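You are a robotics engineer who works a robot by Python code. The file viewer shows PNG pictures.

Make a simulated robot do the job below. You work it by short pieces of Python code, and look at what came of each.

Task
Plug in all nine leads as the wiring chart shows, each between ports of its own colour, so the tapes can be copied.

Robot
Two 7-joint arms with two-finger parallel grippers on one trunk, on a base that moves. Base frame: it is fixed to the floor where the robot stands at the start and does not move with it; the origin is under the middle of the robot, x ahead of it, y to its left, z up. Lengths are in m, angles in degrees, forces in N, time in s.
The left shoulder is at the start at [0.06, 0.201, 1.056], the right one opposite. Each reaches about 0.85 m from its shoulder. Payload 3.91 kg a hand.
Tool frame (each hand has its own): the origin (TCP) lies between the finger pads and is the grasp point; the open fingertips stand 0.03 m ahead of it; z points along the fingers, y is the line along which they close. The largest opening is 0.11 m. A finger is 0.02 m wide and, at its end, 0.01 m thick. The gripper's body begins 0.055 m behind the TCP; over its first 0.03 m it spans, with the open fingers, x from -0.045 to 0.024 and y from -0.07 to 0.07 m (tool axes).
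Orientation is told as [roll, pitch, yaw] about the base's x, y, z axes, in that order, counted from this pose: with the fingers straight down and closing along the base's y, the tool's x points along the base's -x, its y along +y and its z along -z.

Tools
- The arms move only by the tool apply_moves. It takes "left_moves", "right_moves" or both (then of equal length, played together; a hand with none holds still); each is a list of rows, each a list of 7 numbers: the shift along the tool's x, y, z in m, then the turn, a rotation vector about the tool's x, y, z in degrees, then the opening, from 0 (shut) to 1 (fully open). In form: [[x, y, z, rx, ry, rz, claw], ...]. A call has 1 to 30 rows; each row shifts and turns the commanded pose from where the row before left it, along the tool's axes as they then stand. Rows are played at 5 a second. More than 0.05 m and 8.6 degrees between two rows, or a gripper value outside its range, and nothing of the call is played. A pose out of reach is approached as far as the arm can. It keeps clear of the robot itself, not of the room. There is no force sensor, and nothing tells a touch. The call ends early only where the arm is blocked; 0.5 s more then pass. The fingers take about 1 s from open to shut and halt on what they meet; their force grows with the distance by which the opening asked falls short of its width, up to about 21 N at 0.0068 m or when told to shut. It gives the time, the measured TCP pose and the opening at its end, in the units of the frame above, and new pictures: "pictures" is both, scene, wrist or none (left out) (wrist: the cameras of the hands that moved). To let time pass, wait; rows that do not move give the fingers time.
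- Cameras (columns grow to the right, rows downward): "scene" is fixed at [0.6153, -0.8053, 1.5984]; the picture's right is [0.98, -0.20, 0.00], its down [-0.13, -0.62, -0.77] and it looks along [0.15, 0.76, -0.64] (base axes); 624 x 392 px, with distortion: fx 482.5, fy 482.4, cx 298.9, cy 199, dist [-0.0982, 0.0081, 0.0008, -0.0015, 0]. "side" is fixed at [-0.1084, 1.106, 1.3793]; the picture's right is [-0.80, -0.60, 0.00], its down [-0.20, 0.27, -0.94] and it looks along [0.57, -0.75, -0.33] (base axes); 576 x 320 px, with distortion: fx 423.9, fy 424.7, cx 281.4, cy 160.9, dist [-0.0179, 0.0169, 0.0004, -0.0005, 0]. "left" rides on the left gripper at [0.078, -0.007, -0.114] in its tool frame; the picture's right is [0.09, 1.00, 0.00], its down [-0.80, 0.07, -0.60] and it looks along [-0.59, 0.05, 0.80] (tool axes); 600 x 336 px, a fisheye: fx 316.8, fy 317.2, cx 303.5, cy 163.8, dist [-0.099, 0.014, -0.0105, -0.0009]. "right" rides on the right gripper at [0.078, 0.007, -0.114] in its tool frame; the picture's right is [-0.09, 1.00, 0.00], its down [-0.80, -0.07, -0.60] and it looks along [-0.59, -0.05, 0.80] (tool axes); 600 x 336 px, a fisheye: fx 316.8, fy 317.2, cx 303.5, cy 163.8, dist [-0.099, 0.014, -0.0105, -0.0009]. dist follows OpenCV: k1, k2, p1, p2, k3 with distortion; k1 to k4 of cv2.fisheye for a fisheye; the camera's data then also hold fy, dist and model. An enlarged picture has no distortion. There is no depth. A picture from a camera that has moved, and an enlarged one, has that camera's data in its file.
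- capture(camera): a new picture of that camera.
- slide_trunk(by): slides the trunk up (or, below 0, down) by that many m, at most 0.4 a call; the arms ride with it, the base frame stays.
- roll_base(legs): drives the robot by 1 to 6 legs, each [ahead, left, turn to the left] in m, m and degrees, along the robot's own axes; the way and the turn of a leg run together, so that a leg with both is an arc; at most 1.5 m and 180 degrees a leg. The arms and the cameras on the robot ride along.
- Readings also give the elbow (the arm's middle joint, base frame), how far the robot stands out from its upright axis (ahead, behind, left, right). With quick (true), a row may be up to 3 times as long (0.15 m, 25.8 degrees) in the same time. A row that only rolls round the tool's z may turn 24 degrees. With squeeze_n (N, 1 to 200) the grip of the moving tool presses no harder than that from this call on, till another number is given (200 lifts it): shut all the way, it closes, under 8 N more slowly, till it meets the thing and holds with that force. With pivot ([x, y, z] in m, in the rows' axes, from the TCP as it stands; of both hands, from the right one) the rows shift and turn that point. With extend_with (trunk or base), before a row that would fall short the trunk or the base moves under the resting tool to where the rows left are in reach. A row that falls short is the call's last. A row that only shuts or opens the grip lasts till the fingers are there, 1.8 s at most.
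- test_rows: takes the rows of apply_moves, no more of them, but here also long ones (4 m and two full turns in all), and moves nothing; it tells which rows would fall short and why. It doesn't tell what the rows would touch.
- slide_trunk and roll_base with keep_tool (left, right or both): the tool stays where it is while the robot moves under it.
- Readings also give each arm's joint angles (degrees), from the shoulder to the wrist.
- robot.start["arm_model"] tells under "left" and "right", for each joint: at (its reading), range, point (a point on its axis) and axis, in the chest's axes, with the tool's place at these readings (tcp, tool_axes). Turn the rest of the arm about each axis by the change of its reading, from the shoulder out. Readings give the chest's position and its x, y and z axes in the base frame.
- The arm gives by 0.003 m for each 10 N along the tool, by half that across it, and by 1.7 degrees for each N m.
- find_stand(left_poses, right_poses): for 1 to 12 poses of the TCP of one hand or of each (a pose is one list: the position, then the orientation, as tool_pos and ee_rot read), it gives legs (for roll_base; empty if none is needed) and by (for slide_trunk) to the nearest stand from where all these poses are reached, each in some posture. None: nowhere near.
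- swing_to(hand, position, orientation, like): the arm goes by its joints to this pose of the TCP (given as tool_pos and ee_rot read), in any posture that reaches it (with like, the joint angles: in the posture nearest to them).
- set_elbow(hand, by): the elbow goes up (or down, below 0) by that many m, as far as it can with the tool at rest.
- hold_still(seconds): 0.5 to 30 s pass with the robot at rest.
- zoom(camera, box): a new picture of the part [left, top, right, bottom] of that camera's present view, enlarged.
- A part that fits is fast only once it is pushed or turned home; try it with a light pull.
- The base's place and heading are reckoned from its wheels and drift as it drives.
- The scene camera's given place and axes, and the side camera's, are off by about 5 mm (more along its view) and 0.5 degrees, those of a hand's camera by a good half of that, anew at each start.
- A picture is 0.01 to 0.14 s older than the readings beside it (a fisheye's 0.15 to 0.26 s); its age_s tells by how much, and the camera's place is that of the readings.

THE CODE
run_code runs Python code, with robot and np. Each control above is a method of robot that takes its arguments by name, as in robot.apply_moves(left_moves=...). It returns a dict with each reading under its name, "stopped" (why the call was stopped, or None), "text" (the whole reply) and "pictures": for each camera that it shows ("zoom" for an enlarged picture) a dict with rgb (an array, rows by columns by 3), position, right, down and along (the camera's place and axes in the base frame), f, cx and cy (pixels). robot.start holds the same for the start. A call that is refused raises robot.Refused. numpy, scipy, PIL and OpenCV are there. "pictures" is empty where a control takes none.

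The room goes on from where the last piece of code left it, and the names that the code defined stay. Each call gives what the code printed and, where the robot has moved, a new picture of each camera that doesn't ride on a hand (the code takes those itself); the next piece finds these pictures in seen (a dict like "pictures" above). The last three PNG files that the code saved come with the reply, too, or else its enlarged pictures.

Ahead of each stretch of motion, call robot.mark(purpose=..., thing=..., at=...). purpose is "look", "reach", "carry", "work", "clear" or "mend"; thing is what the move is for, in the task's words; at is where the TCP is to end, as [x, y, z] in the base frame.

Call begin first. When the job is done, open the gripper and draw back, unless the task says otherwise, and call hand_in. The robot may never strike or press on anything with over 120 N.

Request:
begin()

```text
The code runs in /workdir/runs/start0.
time_s: 0.0
left_tool_pos: [0.3545, 0.451, 1.057]
left_ee_rot: [0.0, 0.0, 0.0]
left_grip_width: 0.1098
left_joint angles: [12.6, 5.1, -17.9, 95.7, -16.7, 69.8, -25.8]
left_elbow: [0.0895, 0.3231, 1.3665]
right_tool_pos: [0.41, -0.1754, 1.1671]
right_ee_rot: [0.0, 0.0, -0.1]
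right_grip_width: 0.1101
right_joint angles: [-10.1, 11.2, 13.1, 87.0, -20.9, 90.3, 24.6]
right_elbow: [0.1244, -0.3037, 1.373]
trunk travel left (down, up): [-0.5, 0.09]
robot x, y, heading: [-0.0007, -0.0019, -0.0]
stands out: [0.459, 0.287, 0.521, 0.378]
chest position: [0.0018, -0.0004, 1.0564]
chest axes: [[1.0, 0.0, -0.0013], [0.0, 1.0, -0.0005], [0.0013, 0.0005, 1.0]]
at 0 s; pictures: scene, side
```

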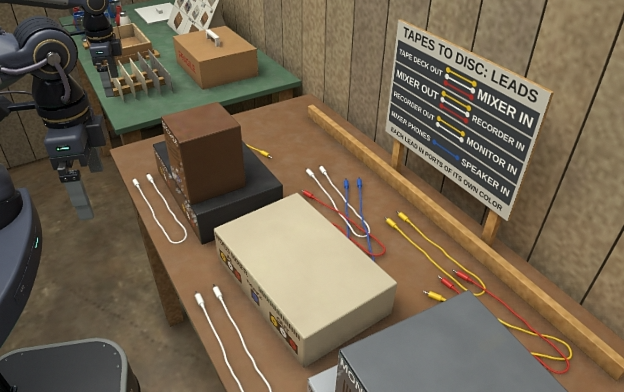

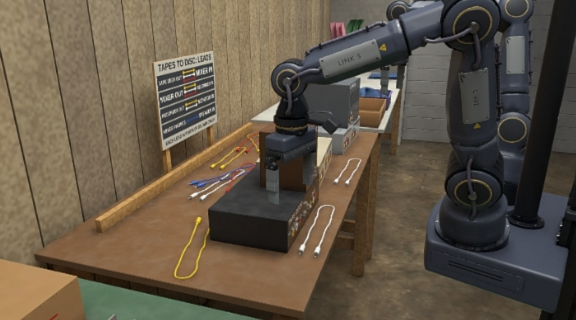

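```python
from PIL import Image
import json
def save(p,name,scale=1):
    im=Image.fromarray(p['rgb'] if isinstance(p,dict) else p)
    if scale!=1: im=im.resize((int(im.width*scale),int(im.height*scale)),Image.LANCZOS)
    im.save(name)
print(robot.start.keys())
print(robot.start['arm_model'])
print({k:{a:b for a,b in v.items() if a!='rgb'} for k,v in robot.start['pictures'].items()})
z=robot.zoom(camera='scene',box=[370,10,570,230]); save(z['pictures']['zoom'],'a.png')
print(z['text']); print({a:b for a,b in z['pictures']['zoom'].items() if a!='rgb'}, z['pictures']['zoom']['rgb'].shape)
l=robot.capture(camera='left'); save(l['pictures']['left'],'b.png',1.5)
r=robot.capture(camera='right'); save(r['pictures']['right'],'c.png',1.5)
print({a:b for a,b in r['pictures']['right'].items() if a!='rgb'})
```

```text
dict_keys(['stopped', 'text', 'time_s', 'left_tool_pos', 'left_ee_rot', 'left_grip_width', 'left_joint angles', 'left_elbow', 'right_tool_pos', 'right_ee_rot', 'right_grip_width', 'right_joint angles', 'right_elbow', 'trunk travel left (down, up)', 'robot x, y, heading', 'stands out', 'chest position', 'chest axes', 'pictures', 'arm_model'])
{'left': {'at': [12.63, 5.06, -17.87, 95.74, -16.71, 69.84, -25.83], 'range': [[-129.0, 129.0], [-84.0, 118.0], [-147.0, 147.0], [2.0, 152.0], [-164.0, 164.0], [-115.0, 115.0], [-172.0, 172.0]], 'point': [[0.0588, 0.1458, -0.1508], [0.0586, 0.2009, 0.0004], [0.0672, 0.2373, 0.0946], [0.0873, 0.3223, 0.3145], [0.1717, 0.3632, 0.2803], [0.3511, 0.45, 0.2075], [0.3513, 0.45, 0.1375]], 'axis': [[-0.0012, 0.3425, 0.9395], [-0.2182, 0.9168, -0.3345], [-0.0849, -0.3593, -0.9294], [-0.506, 0.819, -0.2704], [-0.8456, -0.4092, 0.343], [-0.4357, 0.9001, -0.0003], [-0.0017, -0.0005, 1.0]], 'slides': [False, False, False, False, False, False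, False], 'tcp': [0.3515, 0.4501, 0.0025], 'tool_axes': [[-1.0, 0.0, -0.0017], [0.0, 1.0, 0.0005], [0.0017, 0.0005, -1.0]]}, 'right': {'at': [-10.09, 11.16, 13.09, 87.04, -20.89, 90.26, 24.58], 'range': [[-129.0, 129.0], [-84.0, 118.0], [-147.0, 147.0], [2.0, 152.0], [-164.0, 164.0], [-115.0, 115.0], [-172.0, 172.0]], 'point': [[0.0588, -0.1466, -0.151], [0.0586, -0.2019, 0.0002], [0.0778, -0.2328, 0.0948], [0.1226, -0.305, 0.3157], [0.2134, -0.2635, 0.3163], [0.4065, -0.1755, 0.3177], [0.4066, -0.1754, 0.2477]], 'axis': [[0.0012, 0.3433, -0.9392], [-0.1757, 0.9247, 0.3378], [0.1893, -0.305, 0.9334], [-0.3899, 0.849, 0.3565], [0.9098, 0.4151, 0.0064], [-0.4151, 0.9098, 0.0], [0.0017, 0.0008, -1.0]], 'slides': [False, False, False, False, False, False, False], 'tcp': [0.4068, -0.1753, 0.1127], 'tool_axes': [[-1.0, 0.0009, -0.0017], [0.0009, 1.0, 0.0008], [0.0017, 0.0008, -1.0]]}}
{'scene': {'position': array([ 0.6153, -0.8053,  1.5984]), 'right': array([ 0.9801, -0.1984,  0.    ]), 'down': array([-0.1263, -0.6239, -0.7713]), 'along': array([ 0.153 ,  0.7559, -0.6365]), 'f': 482.5, 'cx': 298.9, 'cy': 199.0, 'fy': 482.4, 'dist': array([-0.0982,  0.0081,  0.0008, -0.0015,  0.    ]), 'model': 'radial', 'age_s': 0.076}, 'right': {'position': array([ 0.3319, -0.1677,  1.2801]), 'right': array([ 0.0905,  0.9959, -0.0015]), 'down': array([ 0.8013, -0.0719,  0.5939]), 'along': array([ 0.5914, -0.0549, -0.8046]), 'f': 316.8, 'cx': 303.5, 'cy': 163.8, 'fy': 317.2, 'dist': array([-0.099 ,  0.014 , -0.0105, -0.0009]), 'model': 'fisheye', 'age_s': 0.18}, 'left': {'position': array([0.2756, 0.4444, 1.1711]), 'right': array([-0.089 ,  0.996 , -0.0016]), 'down': array([0.8017, 0.0726, 0.5933]), 'along': array([ 0.5911,  0.0515, -0.805 ]), 'f': 316.8, 'cx': 303.5, 'cy': 163.8, 'fy': 317.2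, 'dist': array([-0.099 ,  0.014 , -0.0105, -0.0009]), 'model': 'fisheye', 'age_s': 0.225}, 'side': {'position': array([-0.1084,  1.106 ,  1.3793]), 'right': array([-0.8001, -0.5999,  0.    ]), 'down': array([-0.2009,  0.2679, -0.9423]), 'along': array([ 0.5653, -0.7539, -0.3348]), 'f': 423.9, 'cx': 281.4, 'cy': 160.9, 'fy': 424.7, 'dist': array([-0.0179,  0.0169,  0.0004, -0.0005,  0.    ]), 'model': 'radial', 'age_s': 0.086}}
1.68 times; it has an f, cx and cy of its own
{'position': array([ 0.6153, -0.8053,  1.5984]), 'right': array([ 0.9801, -0.1984,  0.    ]), 'down': array([-0.1263, -0.6239, -0.7713]), 'along': array([ 0.153 ,  0.7559, -0.6365]), 'f': 809.4, 'cx': 33.3, 'cy': 334.7, 'age_s': 0.076} (388, 624, 3)
{'position': array([ 0.3319, -0.1677,  1.2801]), 'right': array([ 0.0905,  0.9959, -0.0015]), 'down': array([ 0.8013, -0.0719,  0.5939]), 'along': array([ 0.5914, -0.0549, -0.8046]), 'f': 316.8, 'cx': 303.5, 'cy': 163.8, 'fy': 317.2, 'dist': array([-0.099 ,  0.014 , -0.0105, -0.0009]), 'model': 'fisheye', 'age_s': 0.18}
at 0 s; pictures: a.png, b.png, c.png
```

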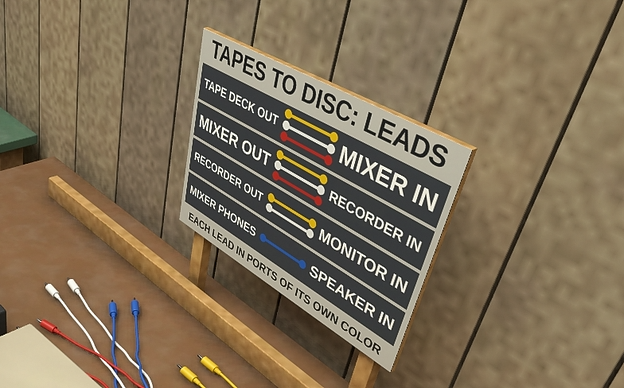

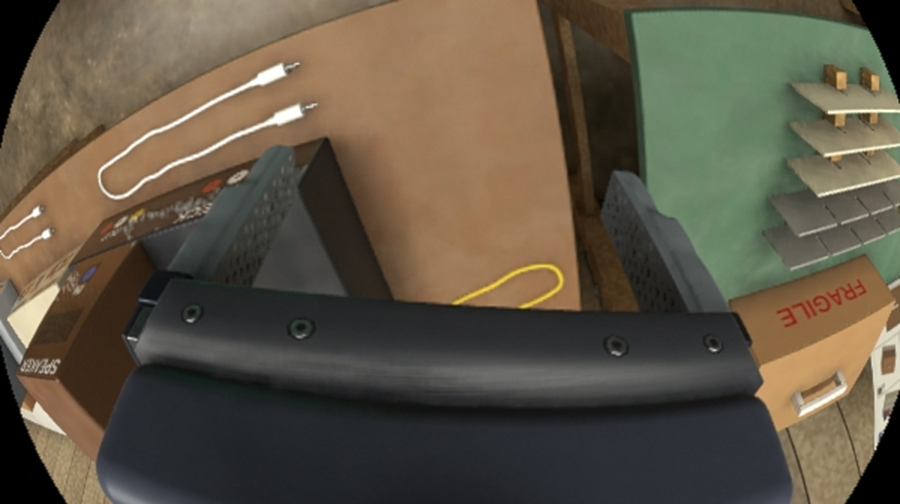

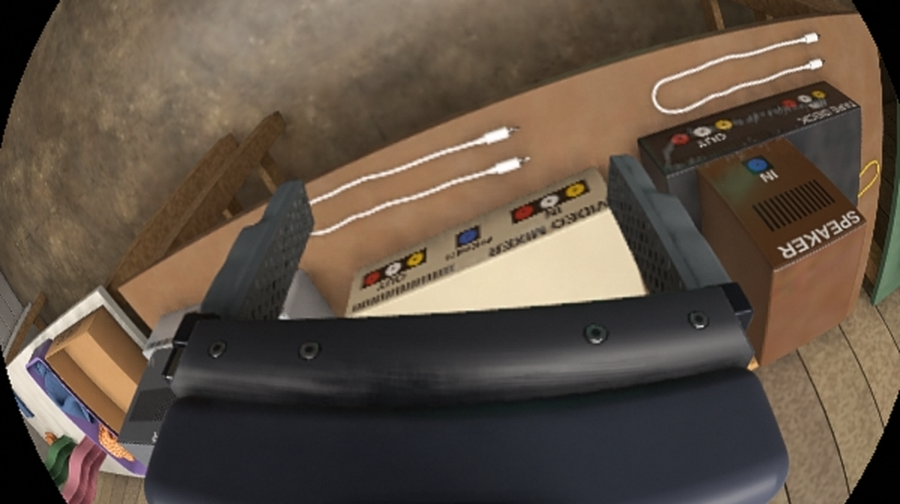

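```python
def Z(cam,box,name,scale=1.5):
    z=robot.zoom(camera=cam,box=box); p=z['pictures']['zoom']; save(p,name,scale); return p
z1=Z('scene',[280,150,450,270],'a.png')
z2=Z('scene',[380,200,610,392],'b.png')
z3=Z('scene',[100,90,310,260],'c.png')
```

```text
at 0 s; pictures: a.png, b.png, c.png
```

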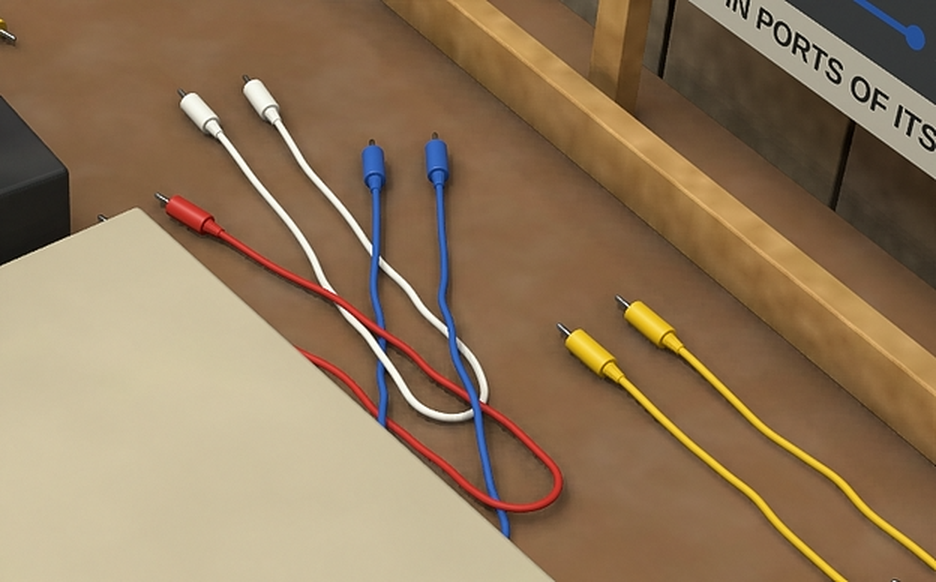

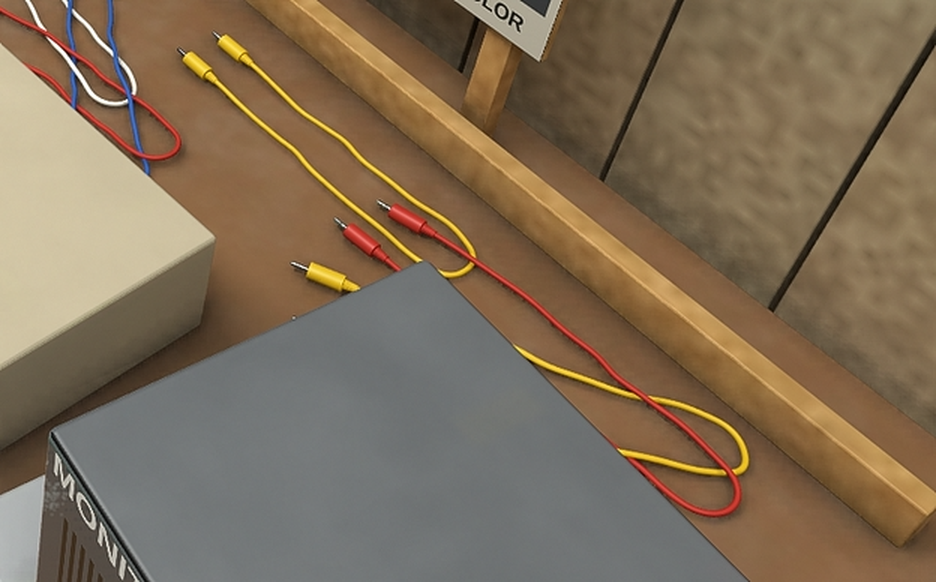

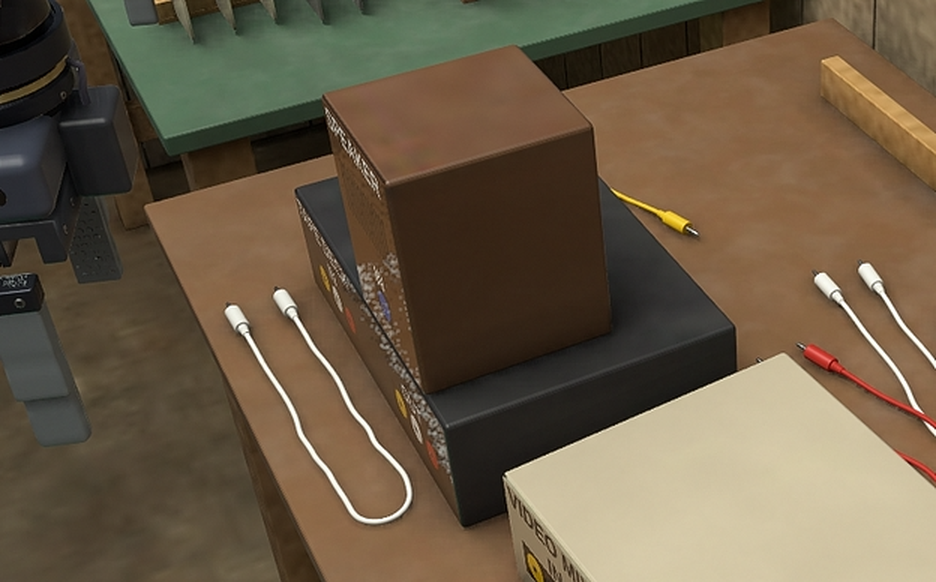

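```python
z4=Z('side',[150,110,390,290],'a.png')
z5=Z('side',[280,60,400,200],'b.png')
z6=Z('scene',[170,220,400,392],'c.png')
```

```text
at 0 s; pictures: a.png, b.png, c.png
```

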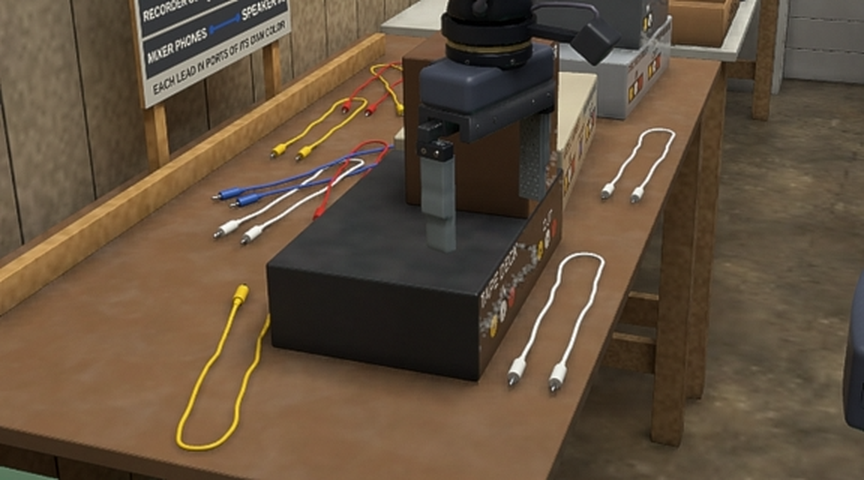

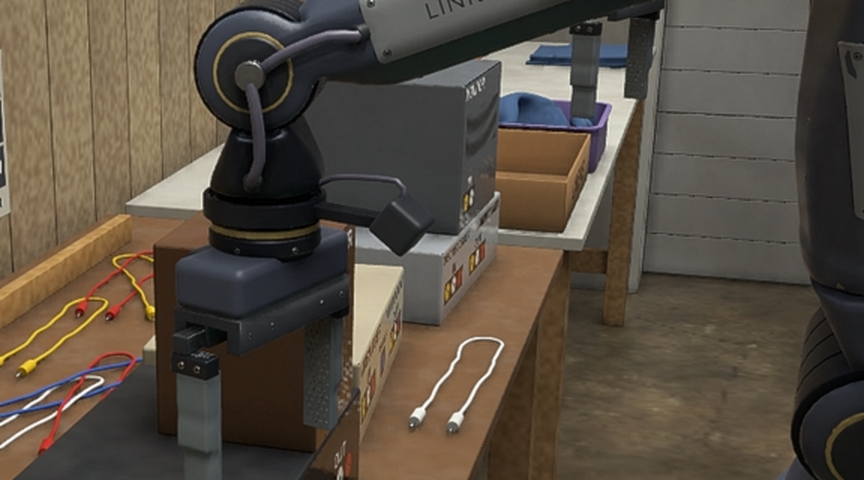

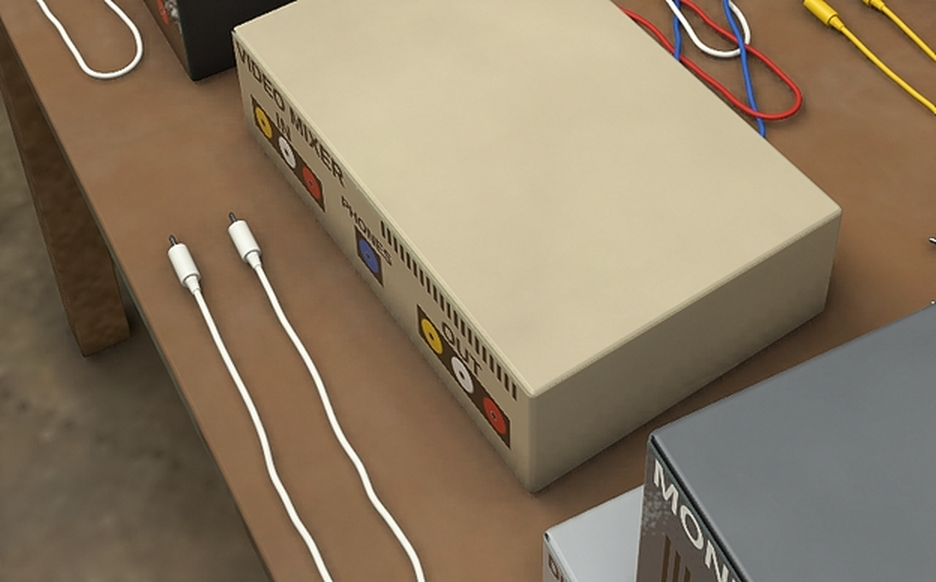

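```python
z7=Z('right',[220,90,420,230],'a.png')
z8=Z('right',[410,10,600,190],'b.png')
z9=Z('left',[20,20,240,230],'c.png')
for z in (z7,z8,z9): print({a:b for a,b in z.items() if a!='rgb'})
```

```text
{'position': array([ 0.3319, -0.1677,  1.2801]), 'right': array([ 0.0905,  0.9959, -0.0015]), 'down': array([ 0.8013, -0.0719,  0.5939]), 'along': array([ 0.5914, -0.0549, -0.8046]), 'f': 882.0, 'cx': 245.6, 'cy': 311.8, 'age_s': 0.18}
{'position': array([ 0.3319, -0.1677,  1.2801]), 'right': array([ 0.0905,  0.9959, -0.0015]), 'down': array([ 0.8013, -0.0719,  0.5939]), 'along': array([ 0.5914, -0.0549, -0.8046]), 'f': 260.9, 'cx': 40.2, 'cy': 559.4, 'age_s': 0.18}
{'position': array([0.2756, 0.4444, 1.1711]), 'right': array([-0.089 ,  0.996 , -0.0016]), 'down': array([0.8017, 0.0726, 0.5933]), 'along': array([ 0.5911,  0.0515, -0.805 ]), 'f': 238.4, 'cx': 511.1, 'cy': 511.1, 'age_s': 0.225}
at 0 s; pictures: a.png, b.png, c.png
```

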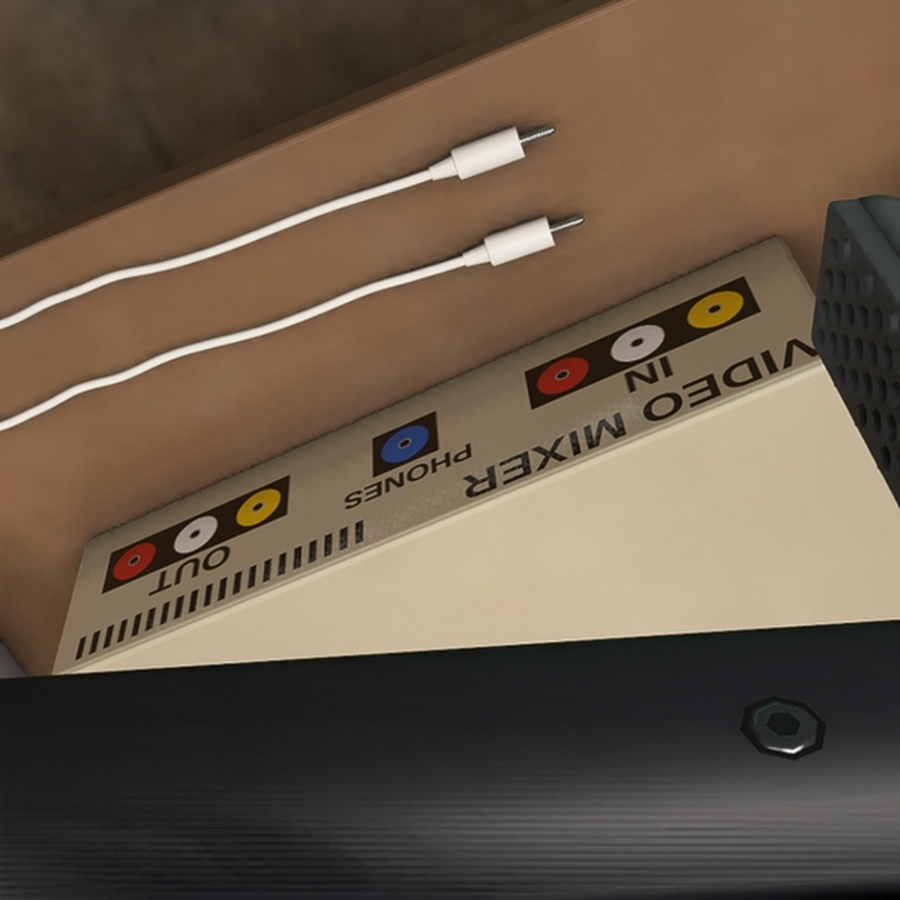

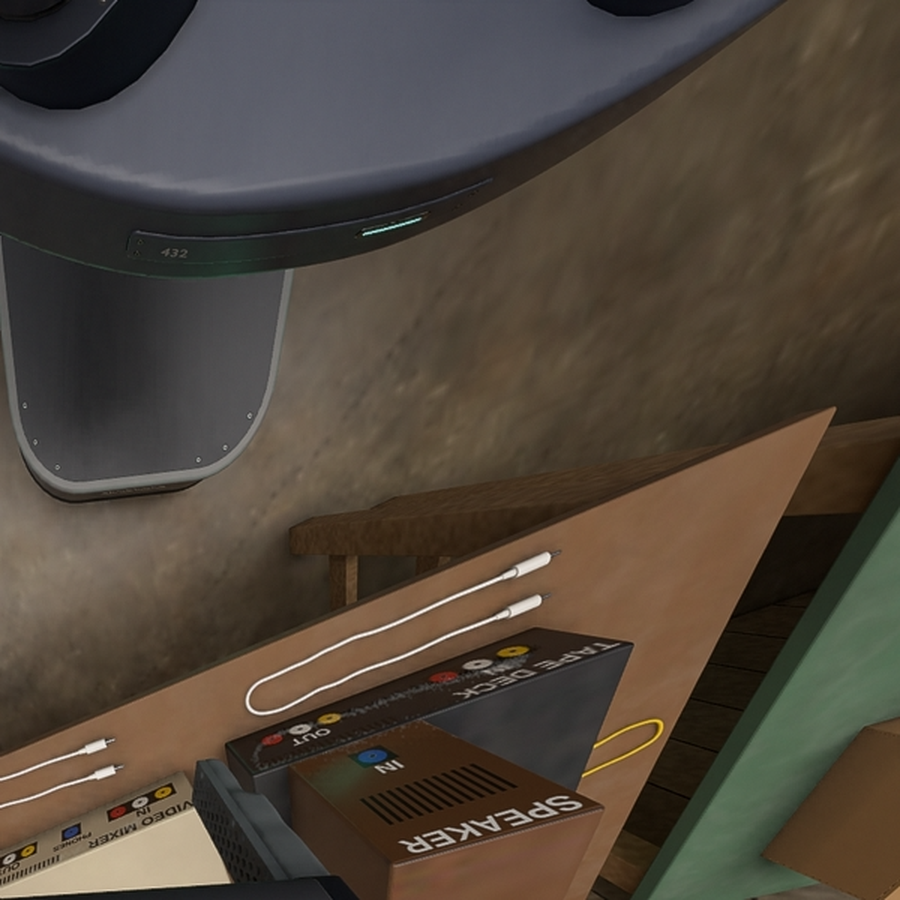

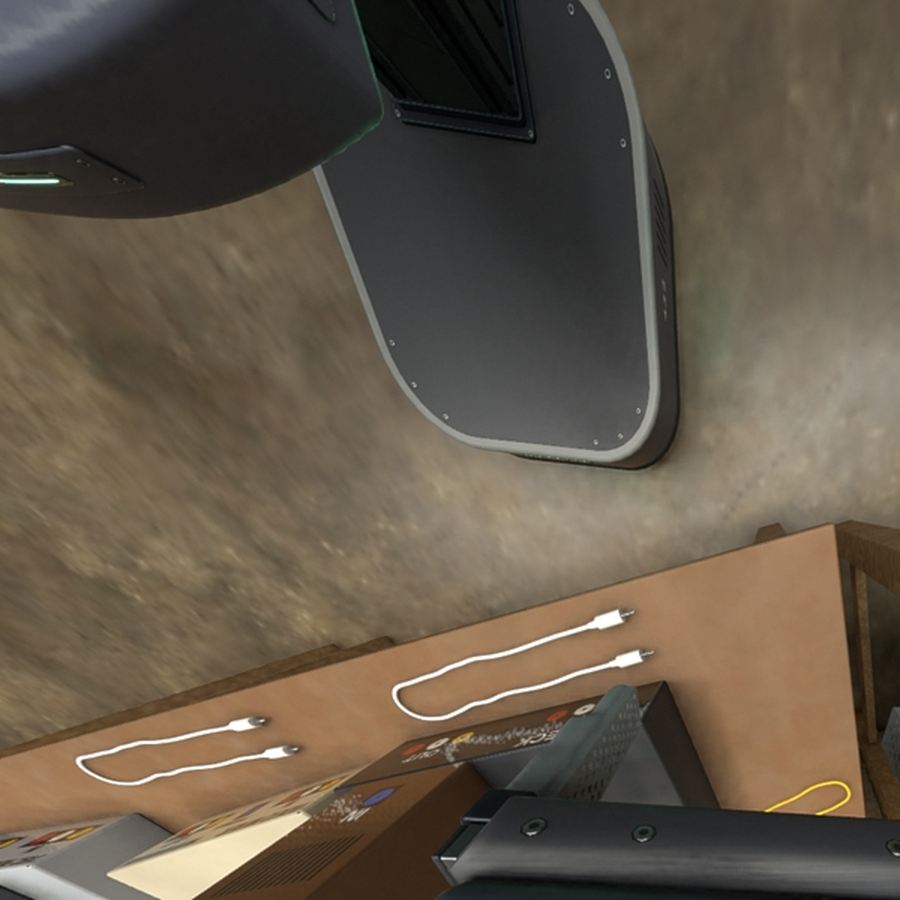

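```python
import cv2
from scipy.spatial.transform import Rotation as Rot
np.set_printoptions(precision=4,suppress=True,linewidth=150)
def ray(p,u,v,s=1.0):
    u=(u+0.5)/s-0.5; v=(v+0.5)/s-0.5
    if 'dist' in p and p.get('dist') is not None and 'model' in p:
        K=np.array([[p['f'],0,p['cx']],[0,p['fy'],p['cy']],[0,0,1.]])
        pt=np.array([[[u,v]]],float)
        if p['model']=='fisheye': x,y=cv2.fisheye.undistortPoints(pt,K,np.array(p['dist'],float))[0,0]
        else: x,y=cv2.undistortPoints(pt,K,np.array(p['dist'],float))[0,0]
    else:
        x=(u-p['cx'])/p['f']; y=(v-p['cy'])/p['f']
    d=p['along']+x*p['right']+y*p['down']
    return np.array(p['position'],float), d/np.linalg.norm(d)
def proj(p,X,s=1.0):
    X=np.atleast_2d(np.array(X,float))-p['position']
    c=np.stack([X@p['right'],X@p['down'],X@p['along']],1)
    if 'model' in p:
        K=np.array([[p['f'],0,p['cx']],[0,p['fy'],p['cy']],[0,0,1.]])
        if p['model']=='fisheye': uv=cv2.fisheye.projectPoints(c[None],np.zeros(3),np.zeros(3),K,np.array(p['dist'],float))[0][0]
        else: uv=cv2.projectPoints(c,np.zeros(3),np.zeros(3),K,np.array(p['dist'],float))[0][:,0]
    else:
        uv=np.stack([p['cx']+p['f']*c[:,0]/c[:,2],p['cy']+p['f']*c[:,1]/c[:,2]],1)
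    return (uv+0.5)*s-0.5
def tri(*rays):
    A=np.zeros((3,3));b=np.zeros(3)
    for o,d in rays:
        M=np.eye(3)-np.outer(d,d);A+=M;b+=M@o
    X=np.linalg.solve(A,b)
    return X,[round(float(np.linalg.norm(np.cross(X-o,d))),4) for o,d in rays]
def onz(r,z):
    o,d=r; return o+d*(z-o[2])/d[2]
def onplane(r,p0,n):
    o,d=r; return o+d*((np.array(p0)-o)@n)/(d@n)
A=dict(iy=(715,309),iw=(638,342),ir=(562,374),ph=(405,443),oy=(258,507),ow=(195,534),orr=(134,560),t1=(554,129),t2=(583,220))
B=dict(iy=(263,122),iw=(287,152),ir=(312,183),ph=(369,254),oy=(432,335),ow=(462,374),orr=(494,416),t1=(172,236),t2=(233,214))
for k in A: print(k,tri(ray(z7,*A[k],1.5),ray(z6,*B[k],1.5)))
print('w2 tips', tri(ray(z3,227,303,1.5),ray(z9,634,612,1.5),ray(z8,561,552,1.5),ray(z4,556,392,1.5)))
print('w2 tips', tri(ray(z3,276,286,1.5),ray(z9,653,653,1.5),ray(z8,550,596,1.5),ray(z4,510,387,1.5)))
print('table corner',tri(ray(z3,145,205,1.5),ray(z9,834,523,1.5),ray(z8,835,407,1.5)))
```

```text
iy (array([ 0.5973, -0.0578,  0.8328]), [0.0006, 0.0006])
iw (array([ 0.6103, -0.0867,  0.8317]), [0.0007, 0.0007])
ir (array([ 0.6232, -0.1163,  0.8314]), [0.0011, 0.0011])
ph (array([ 0.6509, -0.1813,  0.8327]), [0.0015, 0.0015])
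oy (array([ 0.6789, -0.2468,  0.8326]), [0.0014, 0.0014])
ow (array([ 0.6912, -0.2764,  0.8327]), [0.0014, 0.0014])
orr (array([ 0.704 , -0.3061,  0.832 ]), [0.0013, 0.0013])
t1 (array([ 0.5319, -0.1158,  0.8016]), [0.0006, 0.0006])
t2 (array([ 0.5711, -0.1045,  0.8007]), [0.0007, 0.0007])
w2 tips (array([0.3739, 0.3218, 0.8007]), [0.001, 0.0016, 0.0039, 0.0032])
w2 tips (array([0.4131, 0.3372, 0.7998]), [0.002, 0.0016, 0.0031, 0.0021])
table corner (array([0.2889, 0.5045, 0.7881]), [0.0013, 0.0046, 0.0044])
at 0 s; pictures: none, as the robot has not moved
```

```python
def ortho(pics,z,x0,x1,y0,y1,res=0.0015,grid=0.1):
    # up = +x, left = +y
    xs=np.arange(x1,x0,-res); ys=np.arange(y1,y0,-res)
    Y,X=np.meshgrid(ys,xs)
    P=np.stack([X.ravel(),Y.ravel(),np.full(X.size,z)],1)
    out=np.zeros(X.shape+(3,),np.uint8)
    for p in pics:
        uv=proj(p,P).reshape(X.shape+(2,)).astype(np.float32)
        h,w=p['rgb'].shape[:2]
        front=((P-p['position'])@p['along']).reshape(X.shape)>0.02
        m=(uv[...,0]>=0)&(uv[...,0]<w-1)&(uv[...,1]>=0)&(uv[...,1]<h-1)&front
        im=cv2.remap(p['rgb'],uv[...,0],uv[...,1],cv2.INTER_CUBIC)
        out[m]=im[m]
    if grid:
      for x in np.arange(np.ceil(x0/grid)*grid,x1,grid):
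        r=int(round((x1-x)/res)); 
        if r<out.shape[0]: out[r,::3]=(0,255,255); cv2.putText(out,'%.2f'%x,(2,r-2),0,0.4,(0,255,255),1)
      for y in np.arange(np.ceil(y0/grid)*grid,y1,grid):
        c=int(round((y1-y)/res)); 
        if c<out.shape[1]: out[::3,c]=(0,255,255); cv2.putText(out,'%.2f'%y,(c+2,12),0,0.4,(0,255,255),1)
    return out
def tiles(cam,boxes):
    return [robot.zoom(camera=cam,box=b)['pictures']['zoom'] for b in boxes]
sc=tiles('scene',[[x,y,x+208,y+131] for x in (0,140,280,416) for y in (70,165,261)])
sd=tiles('side',[[x,y,x+192,y+107] for x in (20,180,300) for y in (50,130,213)])
save(ortho(sc,0.795,0.2,1.4,-1.0,0.8),'a.png')
save(ortho(sd,0.795,0.2,1.4,-1.0,0.8),'b.png')
```

```text
at 0 s; pictures: a.png, b.png
```

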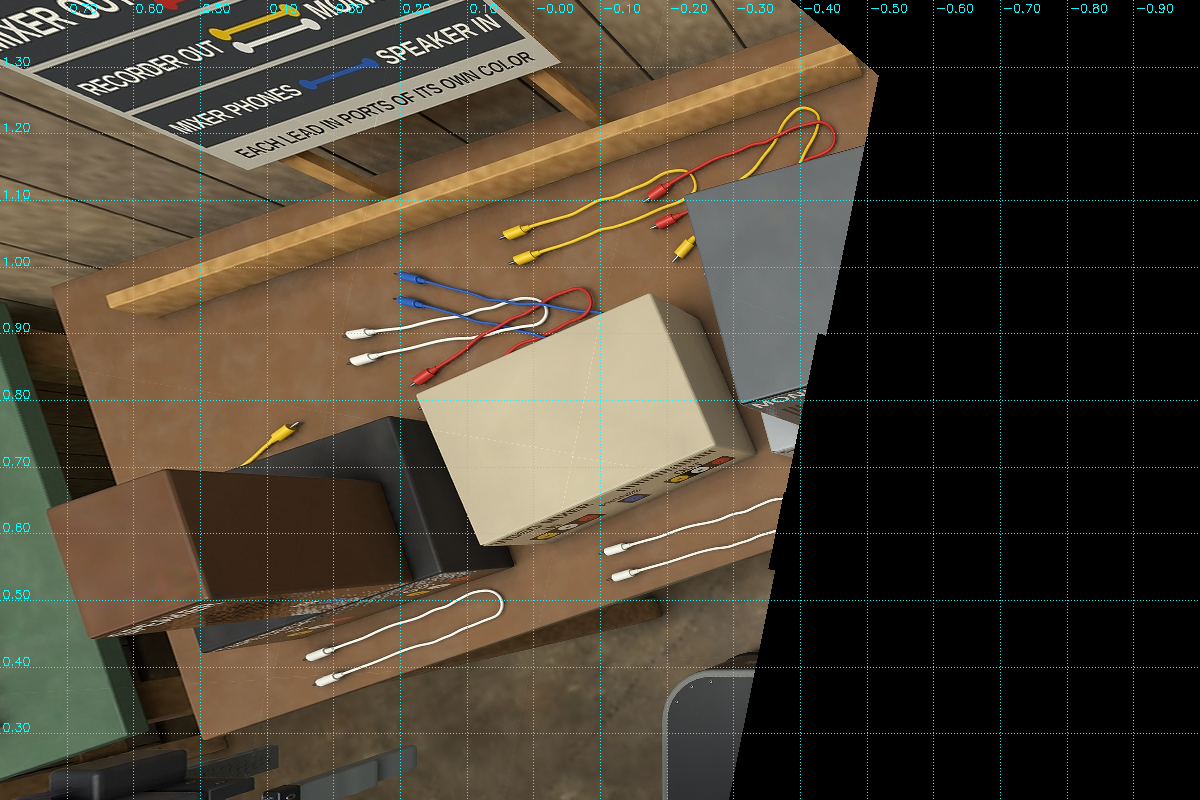

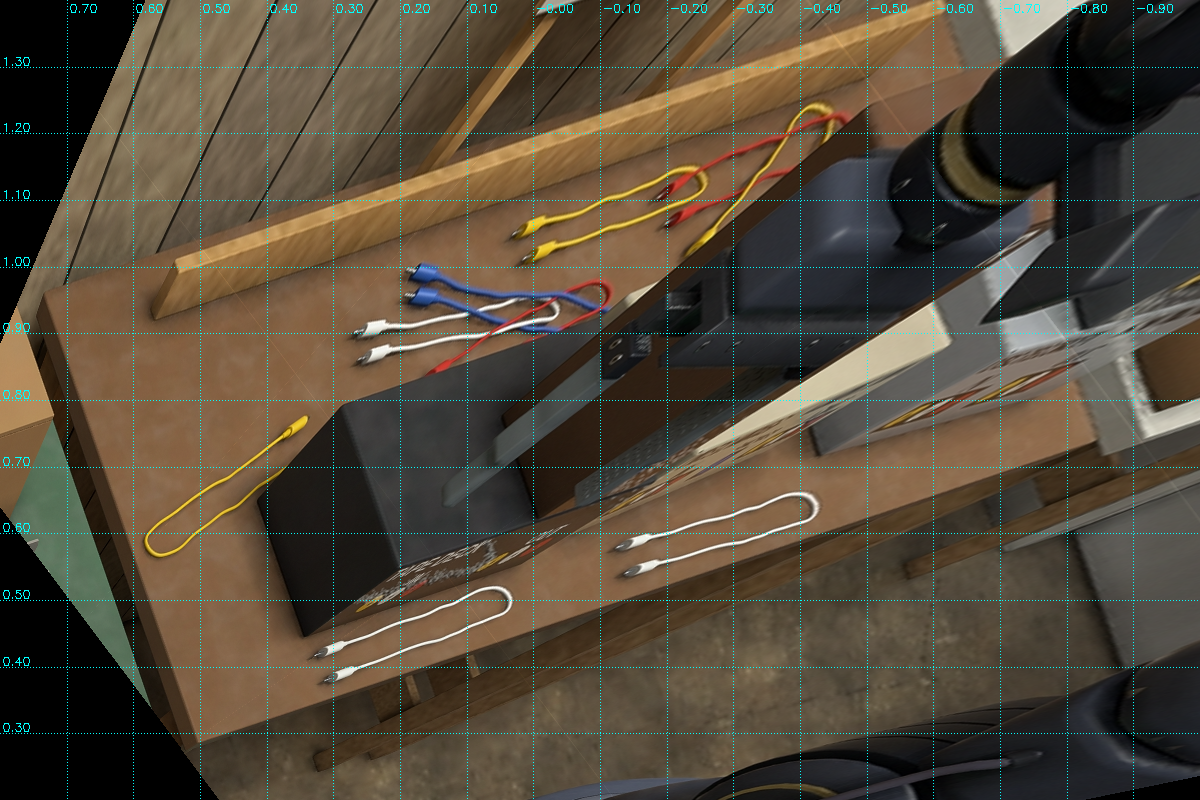

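```python
za=Z('scene',[325,200,395,262],'a.png')
zb=Z('side',[280,100,576,320],'b.png',1.8)
zc=Z('scene',[0,150,260,392],'c.png',1.8)
```

```text
at 0 s; pictures: a.png, b.png, c.png
```

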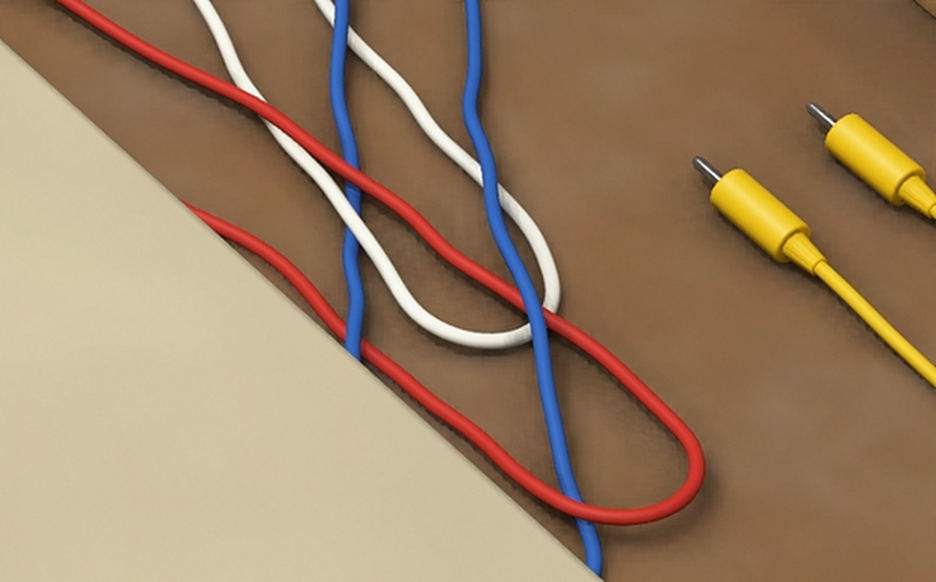

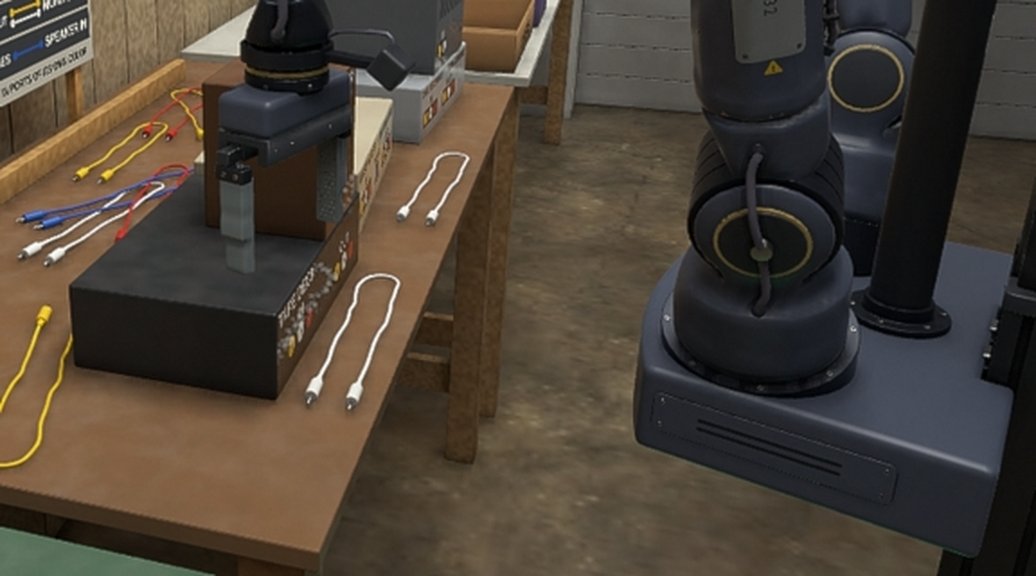

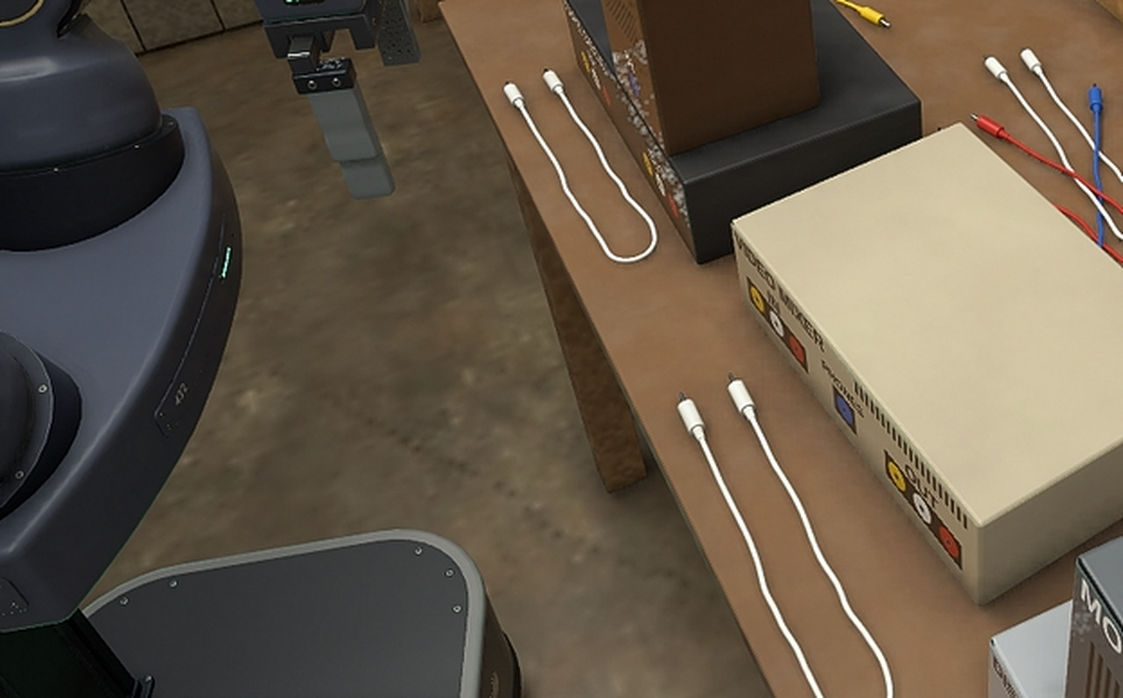

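```python
zd=Z('side',[320,100,370,160],'a.png',2)
ze=Z('side',[185,140,265,205],'b.png',2)
zf=Z('right',[20,150,240,336],'c.png',1.5)
```

```text
at 0 s; pictures: a.png, b.png, c.png
```

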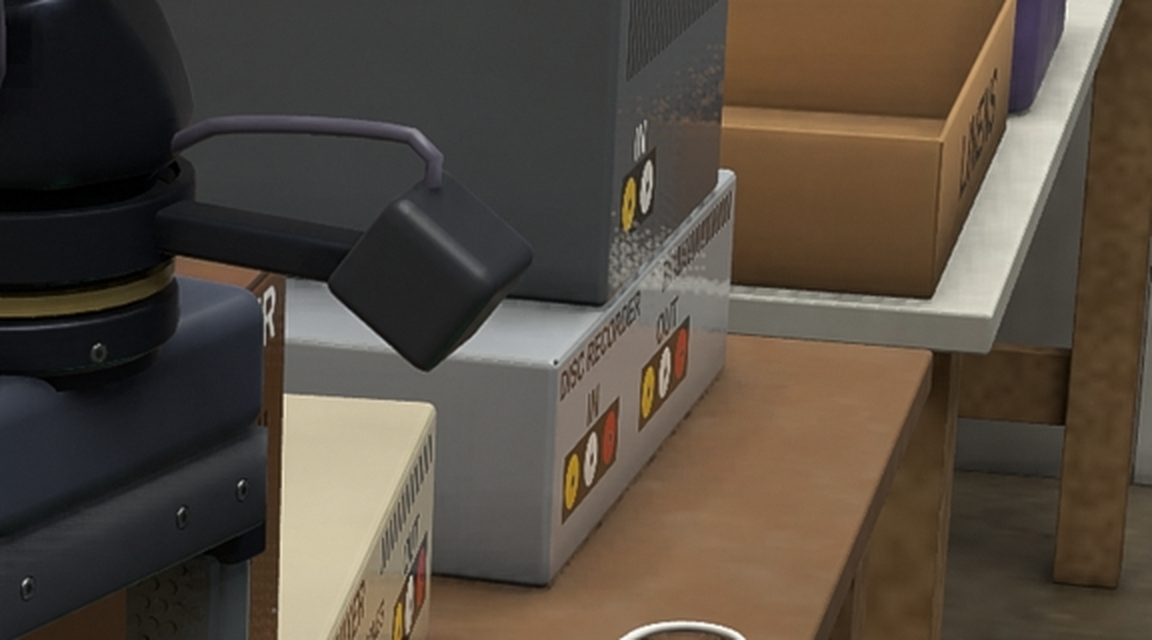

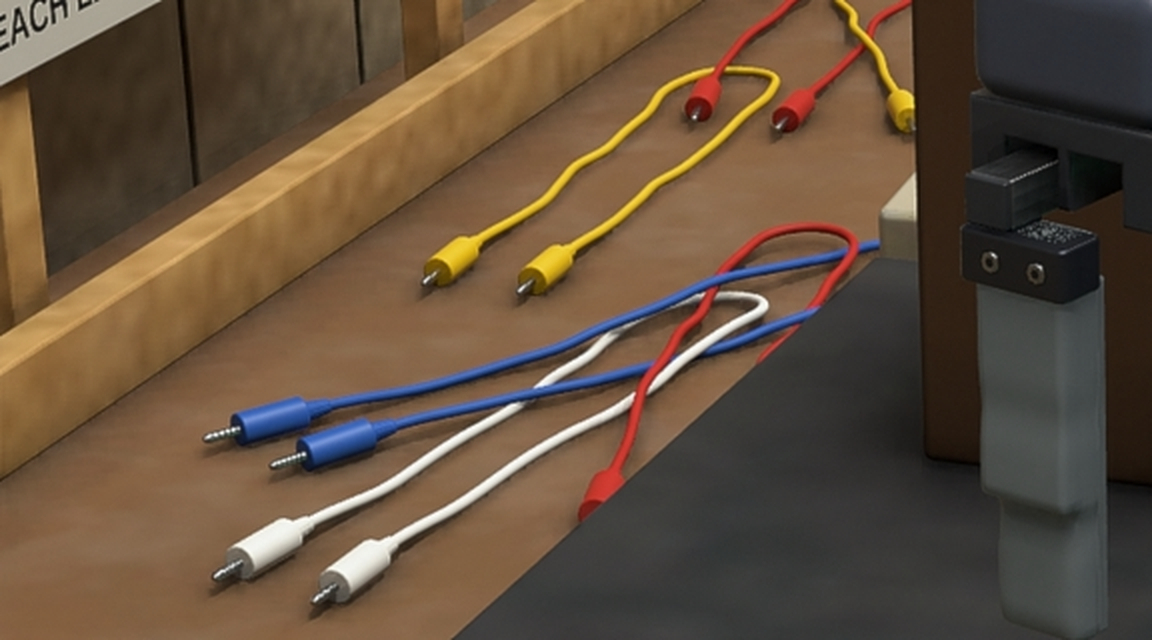

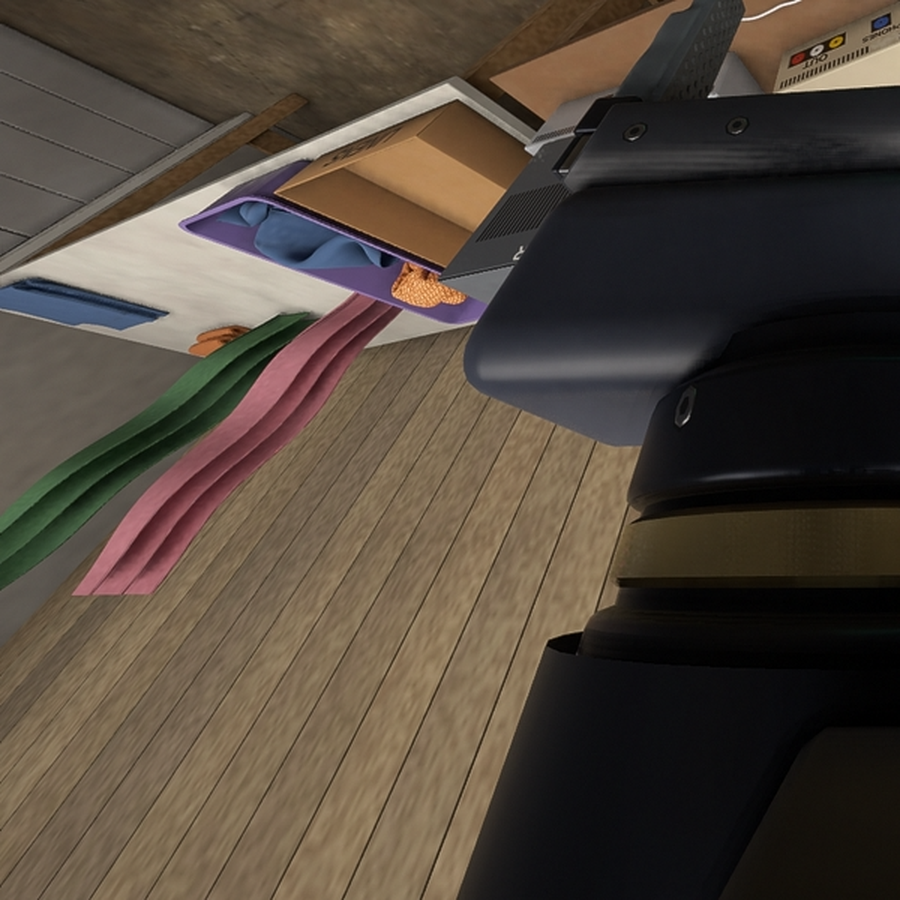

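```python
c0=onz(ray(z3,145,205,1.5),0.792); c1=onz(ray(zd,930,352,2),0.792); print(c0,c1)
# table edge from the right camera and scene
for p,uv,s in ((z7,(0,257),1.5),(z7,(620,0),1.5),(zc,(740,665),1.8),(zc,(445,3),1.8),(zf,(490,78),1.5)):
    print(onz(ray(p,*uv,s),0.792))
print('legs')
for p,uv,s in ((zb,(447,461),1.8),(zb,(474,463),1.8),(zb,(480,416),1.8),(zb,(495,416),1.8),(zc,(610,492),1.8),(zc,(647,480),1.8),(z8,(290,553),1.5),(z9,(330,645),1.5),(z9,(385,637),1.5),(z9,(770,523),1.5)):
    print(onz(ray(p,*uv,s),0.0))
print('base screws',tri(ray(z8,250,415,1.5),ray(z9,638,411,1.5),ray(zc,418,551,1.8)),tri(ray(z8,225,447,1.5),ray(z9,620,436,1.5),ray(zc,449,573,1.8)),tri(ray(z8,198,460,1.5),ray(z9,596,442,1.5),ray(zc,457,609,1.8)))
print('chest light',tri(ray(z8,390,227,1.5),ray(z9,25,181,1.5),ray(zc,227,262,1.8)))
```

```text
[0.2904 0.5006 0.792 ] [ 0.744  -0.8511  0.792 ]
[ 0.57  -0.342  0.792]
[ 0.4883 -0.0909  0.792 ]
[ 0.5602 -0.3411  0.792 ]
[0.297  0.4969 0.792 ]
[ 0.7325 -0.831   0.792 ]
legs
[ 0.7696 -0.7178  0.    ]
[ 0.7208 -0.7455  0.    ]
[ 0.7913 -0.916   0.    ]
[ 0.7642 -0.9363  0.    ]
[0.3415 0.4169 0.    ]
[0.3939 0.4274 0.    ]
[0.3919 0.4327 0.    ]
[ 0.7725 -0.942   0.    ]
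[ 0.7296 -0.7494  0.    ]
[0.3177 0.4547 0.    ]
base screws (array([0.1625, 0.1926, 0.2432]), [0.0025, 0.0032, 0.0011]) (array([0.2009, 0.1541, 0.2441]), [0.0024, 0.0036, 0.0012]) (array([0.2138, 0.1059, 0.2424]), [0.0027, 0.0038, 0.0011])
chest light (array([0.1821, 0.0562, 0.8464]), [0.0032, 0.0047, 0.0016])
at 0 s; pictures: none, as the robot has not moved
```

```python
TH=np.radians(18.55); AX=np.array([np.cos(TH),np.sin(TH),0]); LX=np.array([-np.sin(TH),np.cos(TH),0])
def toT(X): X=np.array(X); return np.array([X@AX,X@LX,X[...,2]]).T
def fromT(a,l,z): return a*AX+l*LX+np.array([0,0,z])
zg=Z('right',[310,70,370,125],'a.png',1.5)
zh=Z('right',[420,40,590,190],'b.png',1.5)
zi=Z('left',[160,30,230,100],'c.png',1.5)
for z in (zg,zh,zi): print({a:b for a,b in z.items() if a in('f','cx','cy')})
```

```text
{'f': 2238.3, 'cx': 27.2, 'cy': 788.6}
{'f': 262.2, 'cx': 37.5, 'cy': 562.1}
{'f': 1949.2, 'cx': 1071.9, 'cy': 1003.4}
at 0 s; pictures: a.png, b.png, c.png
```

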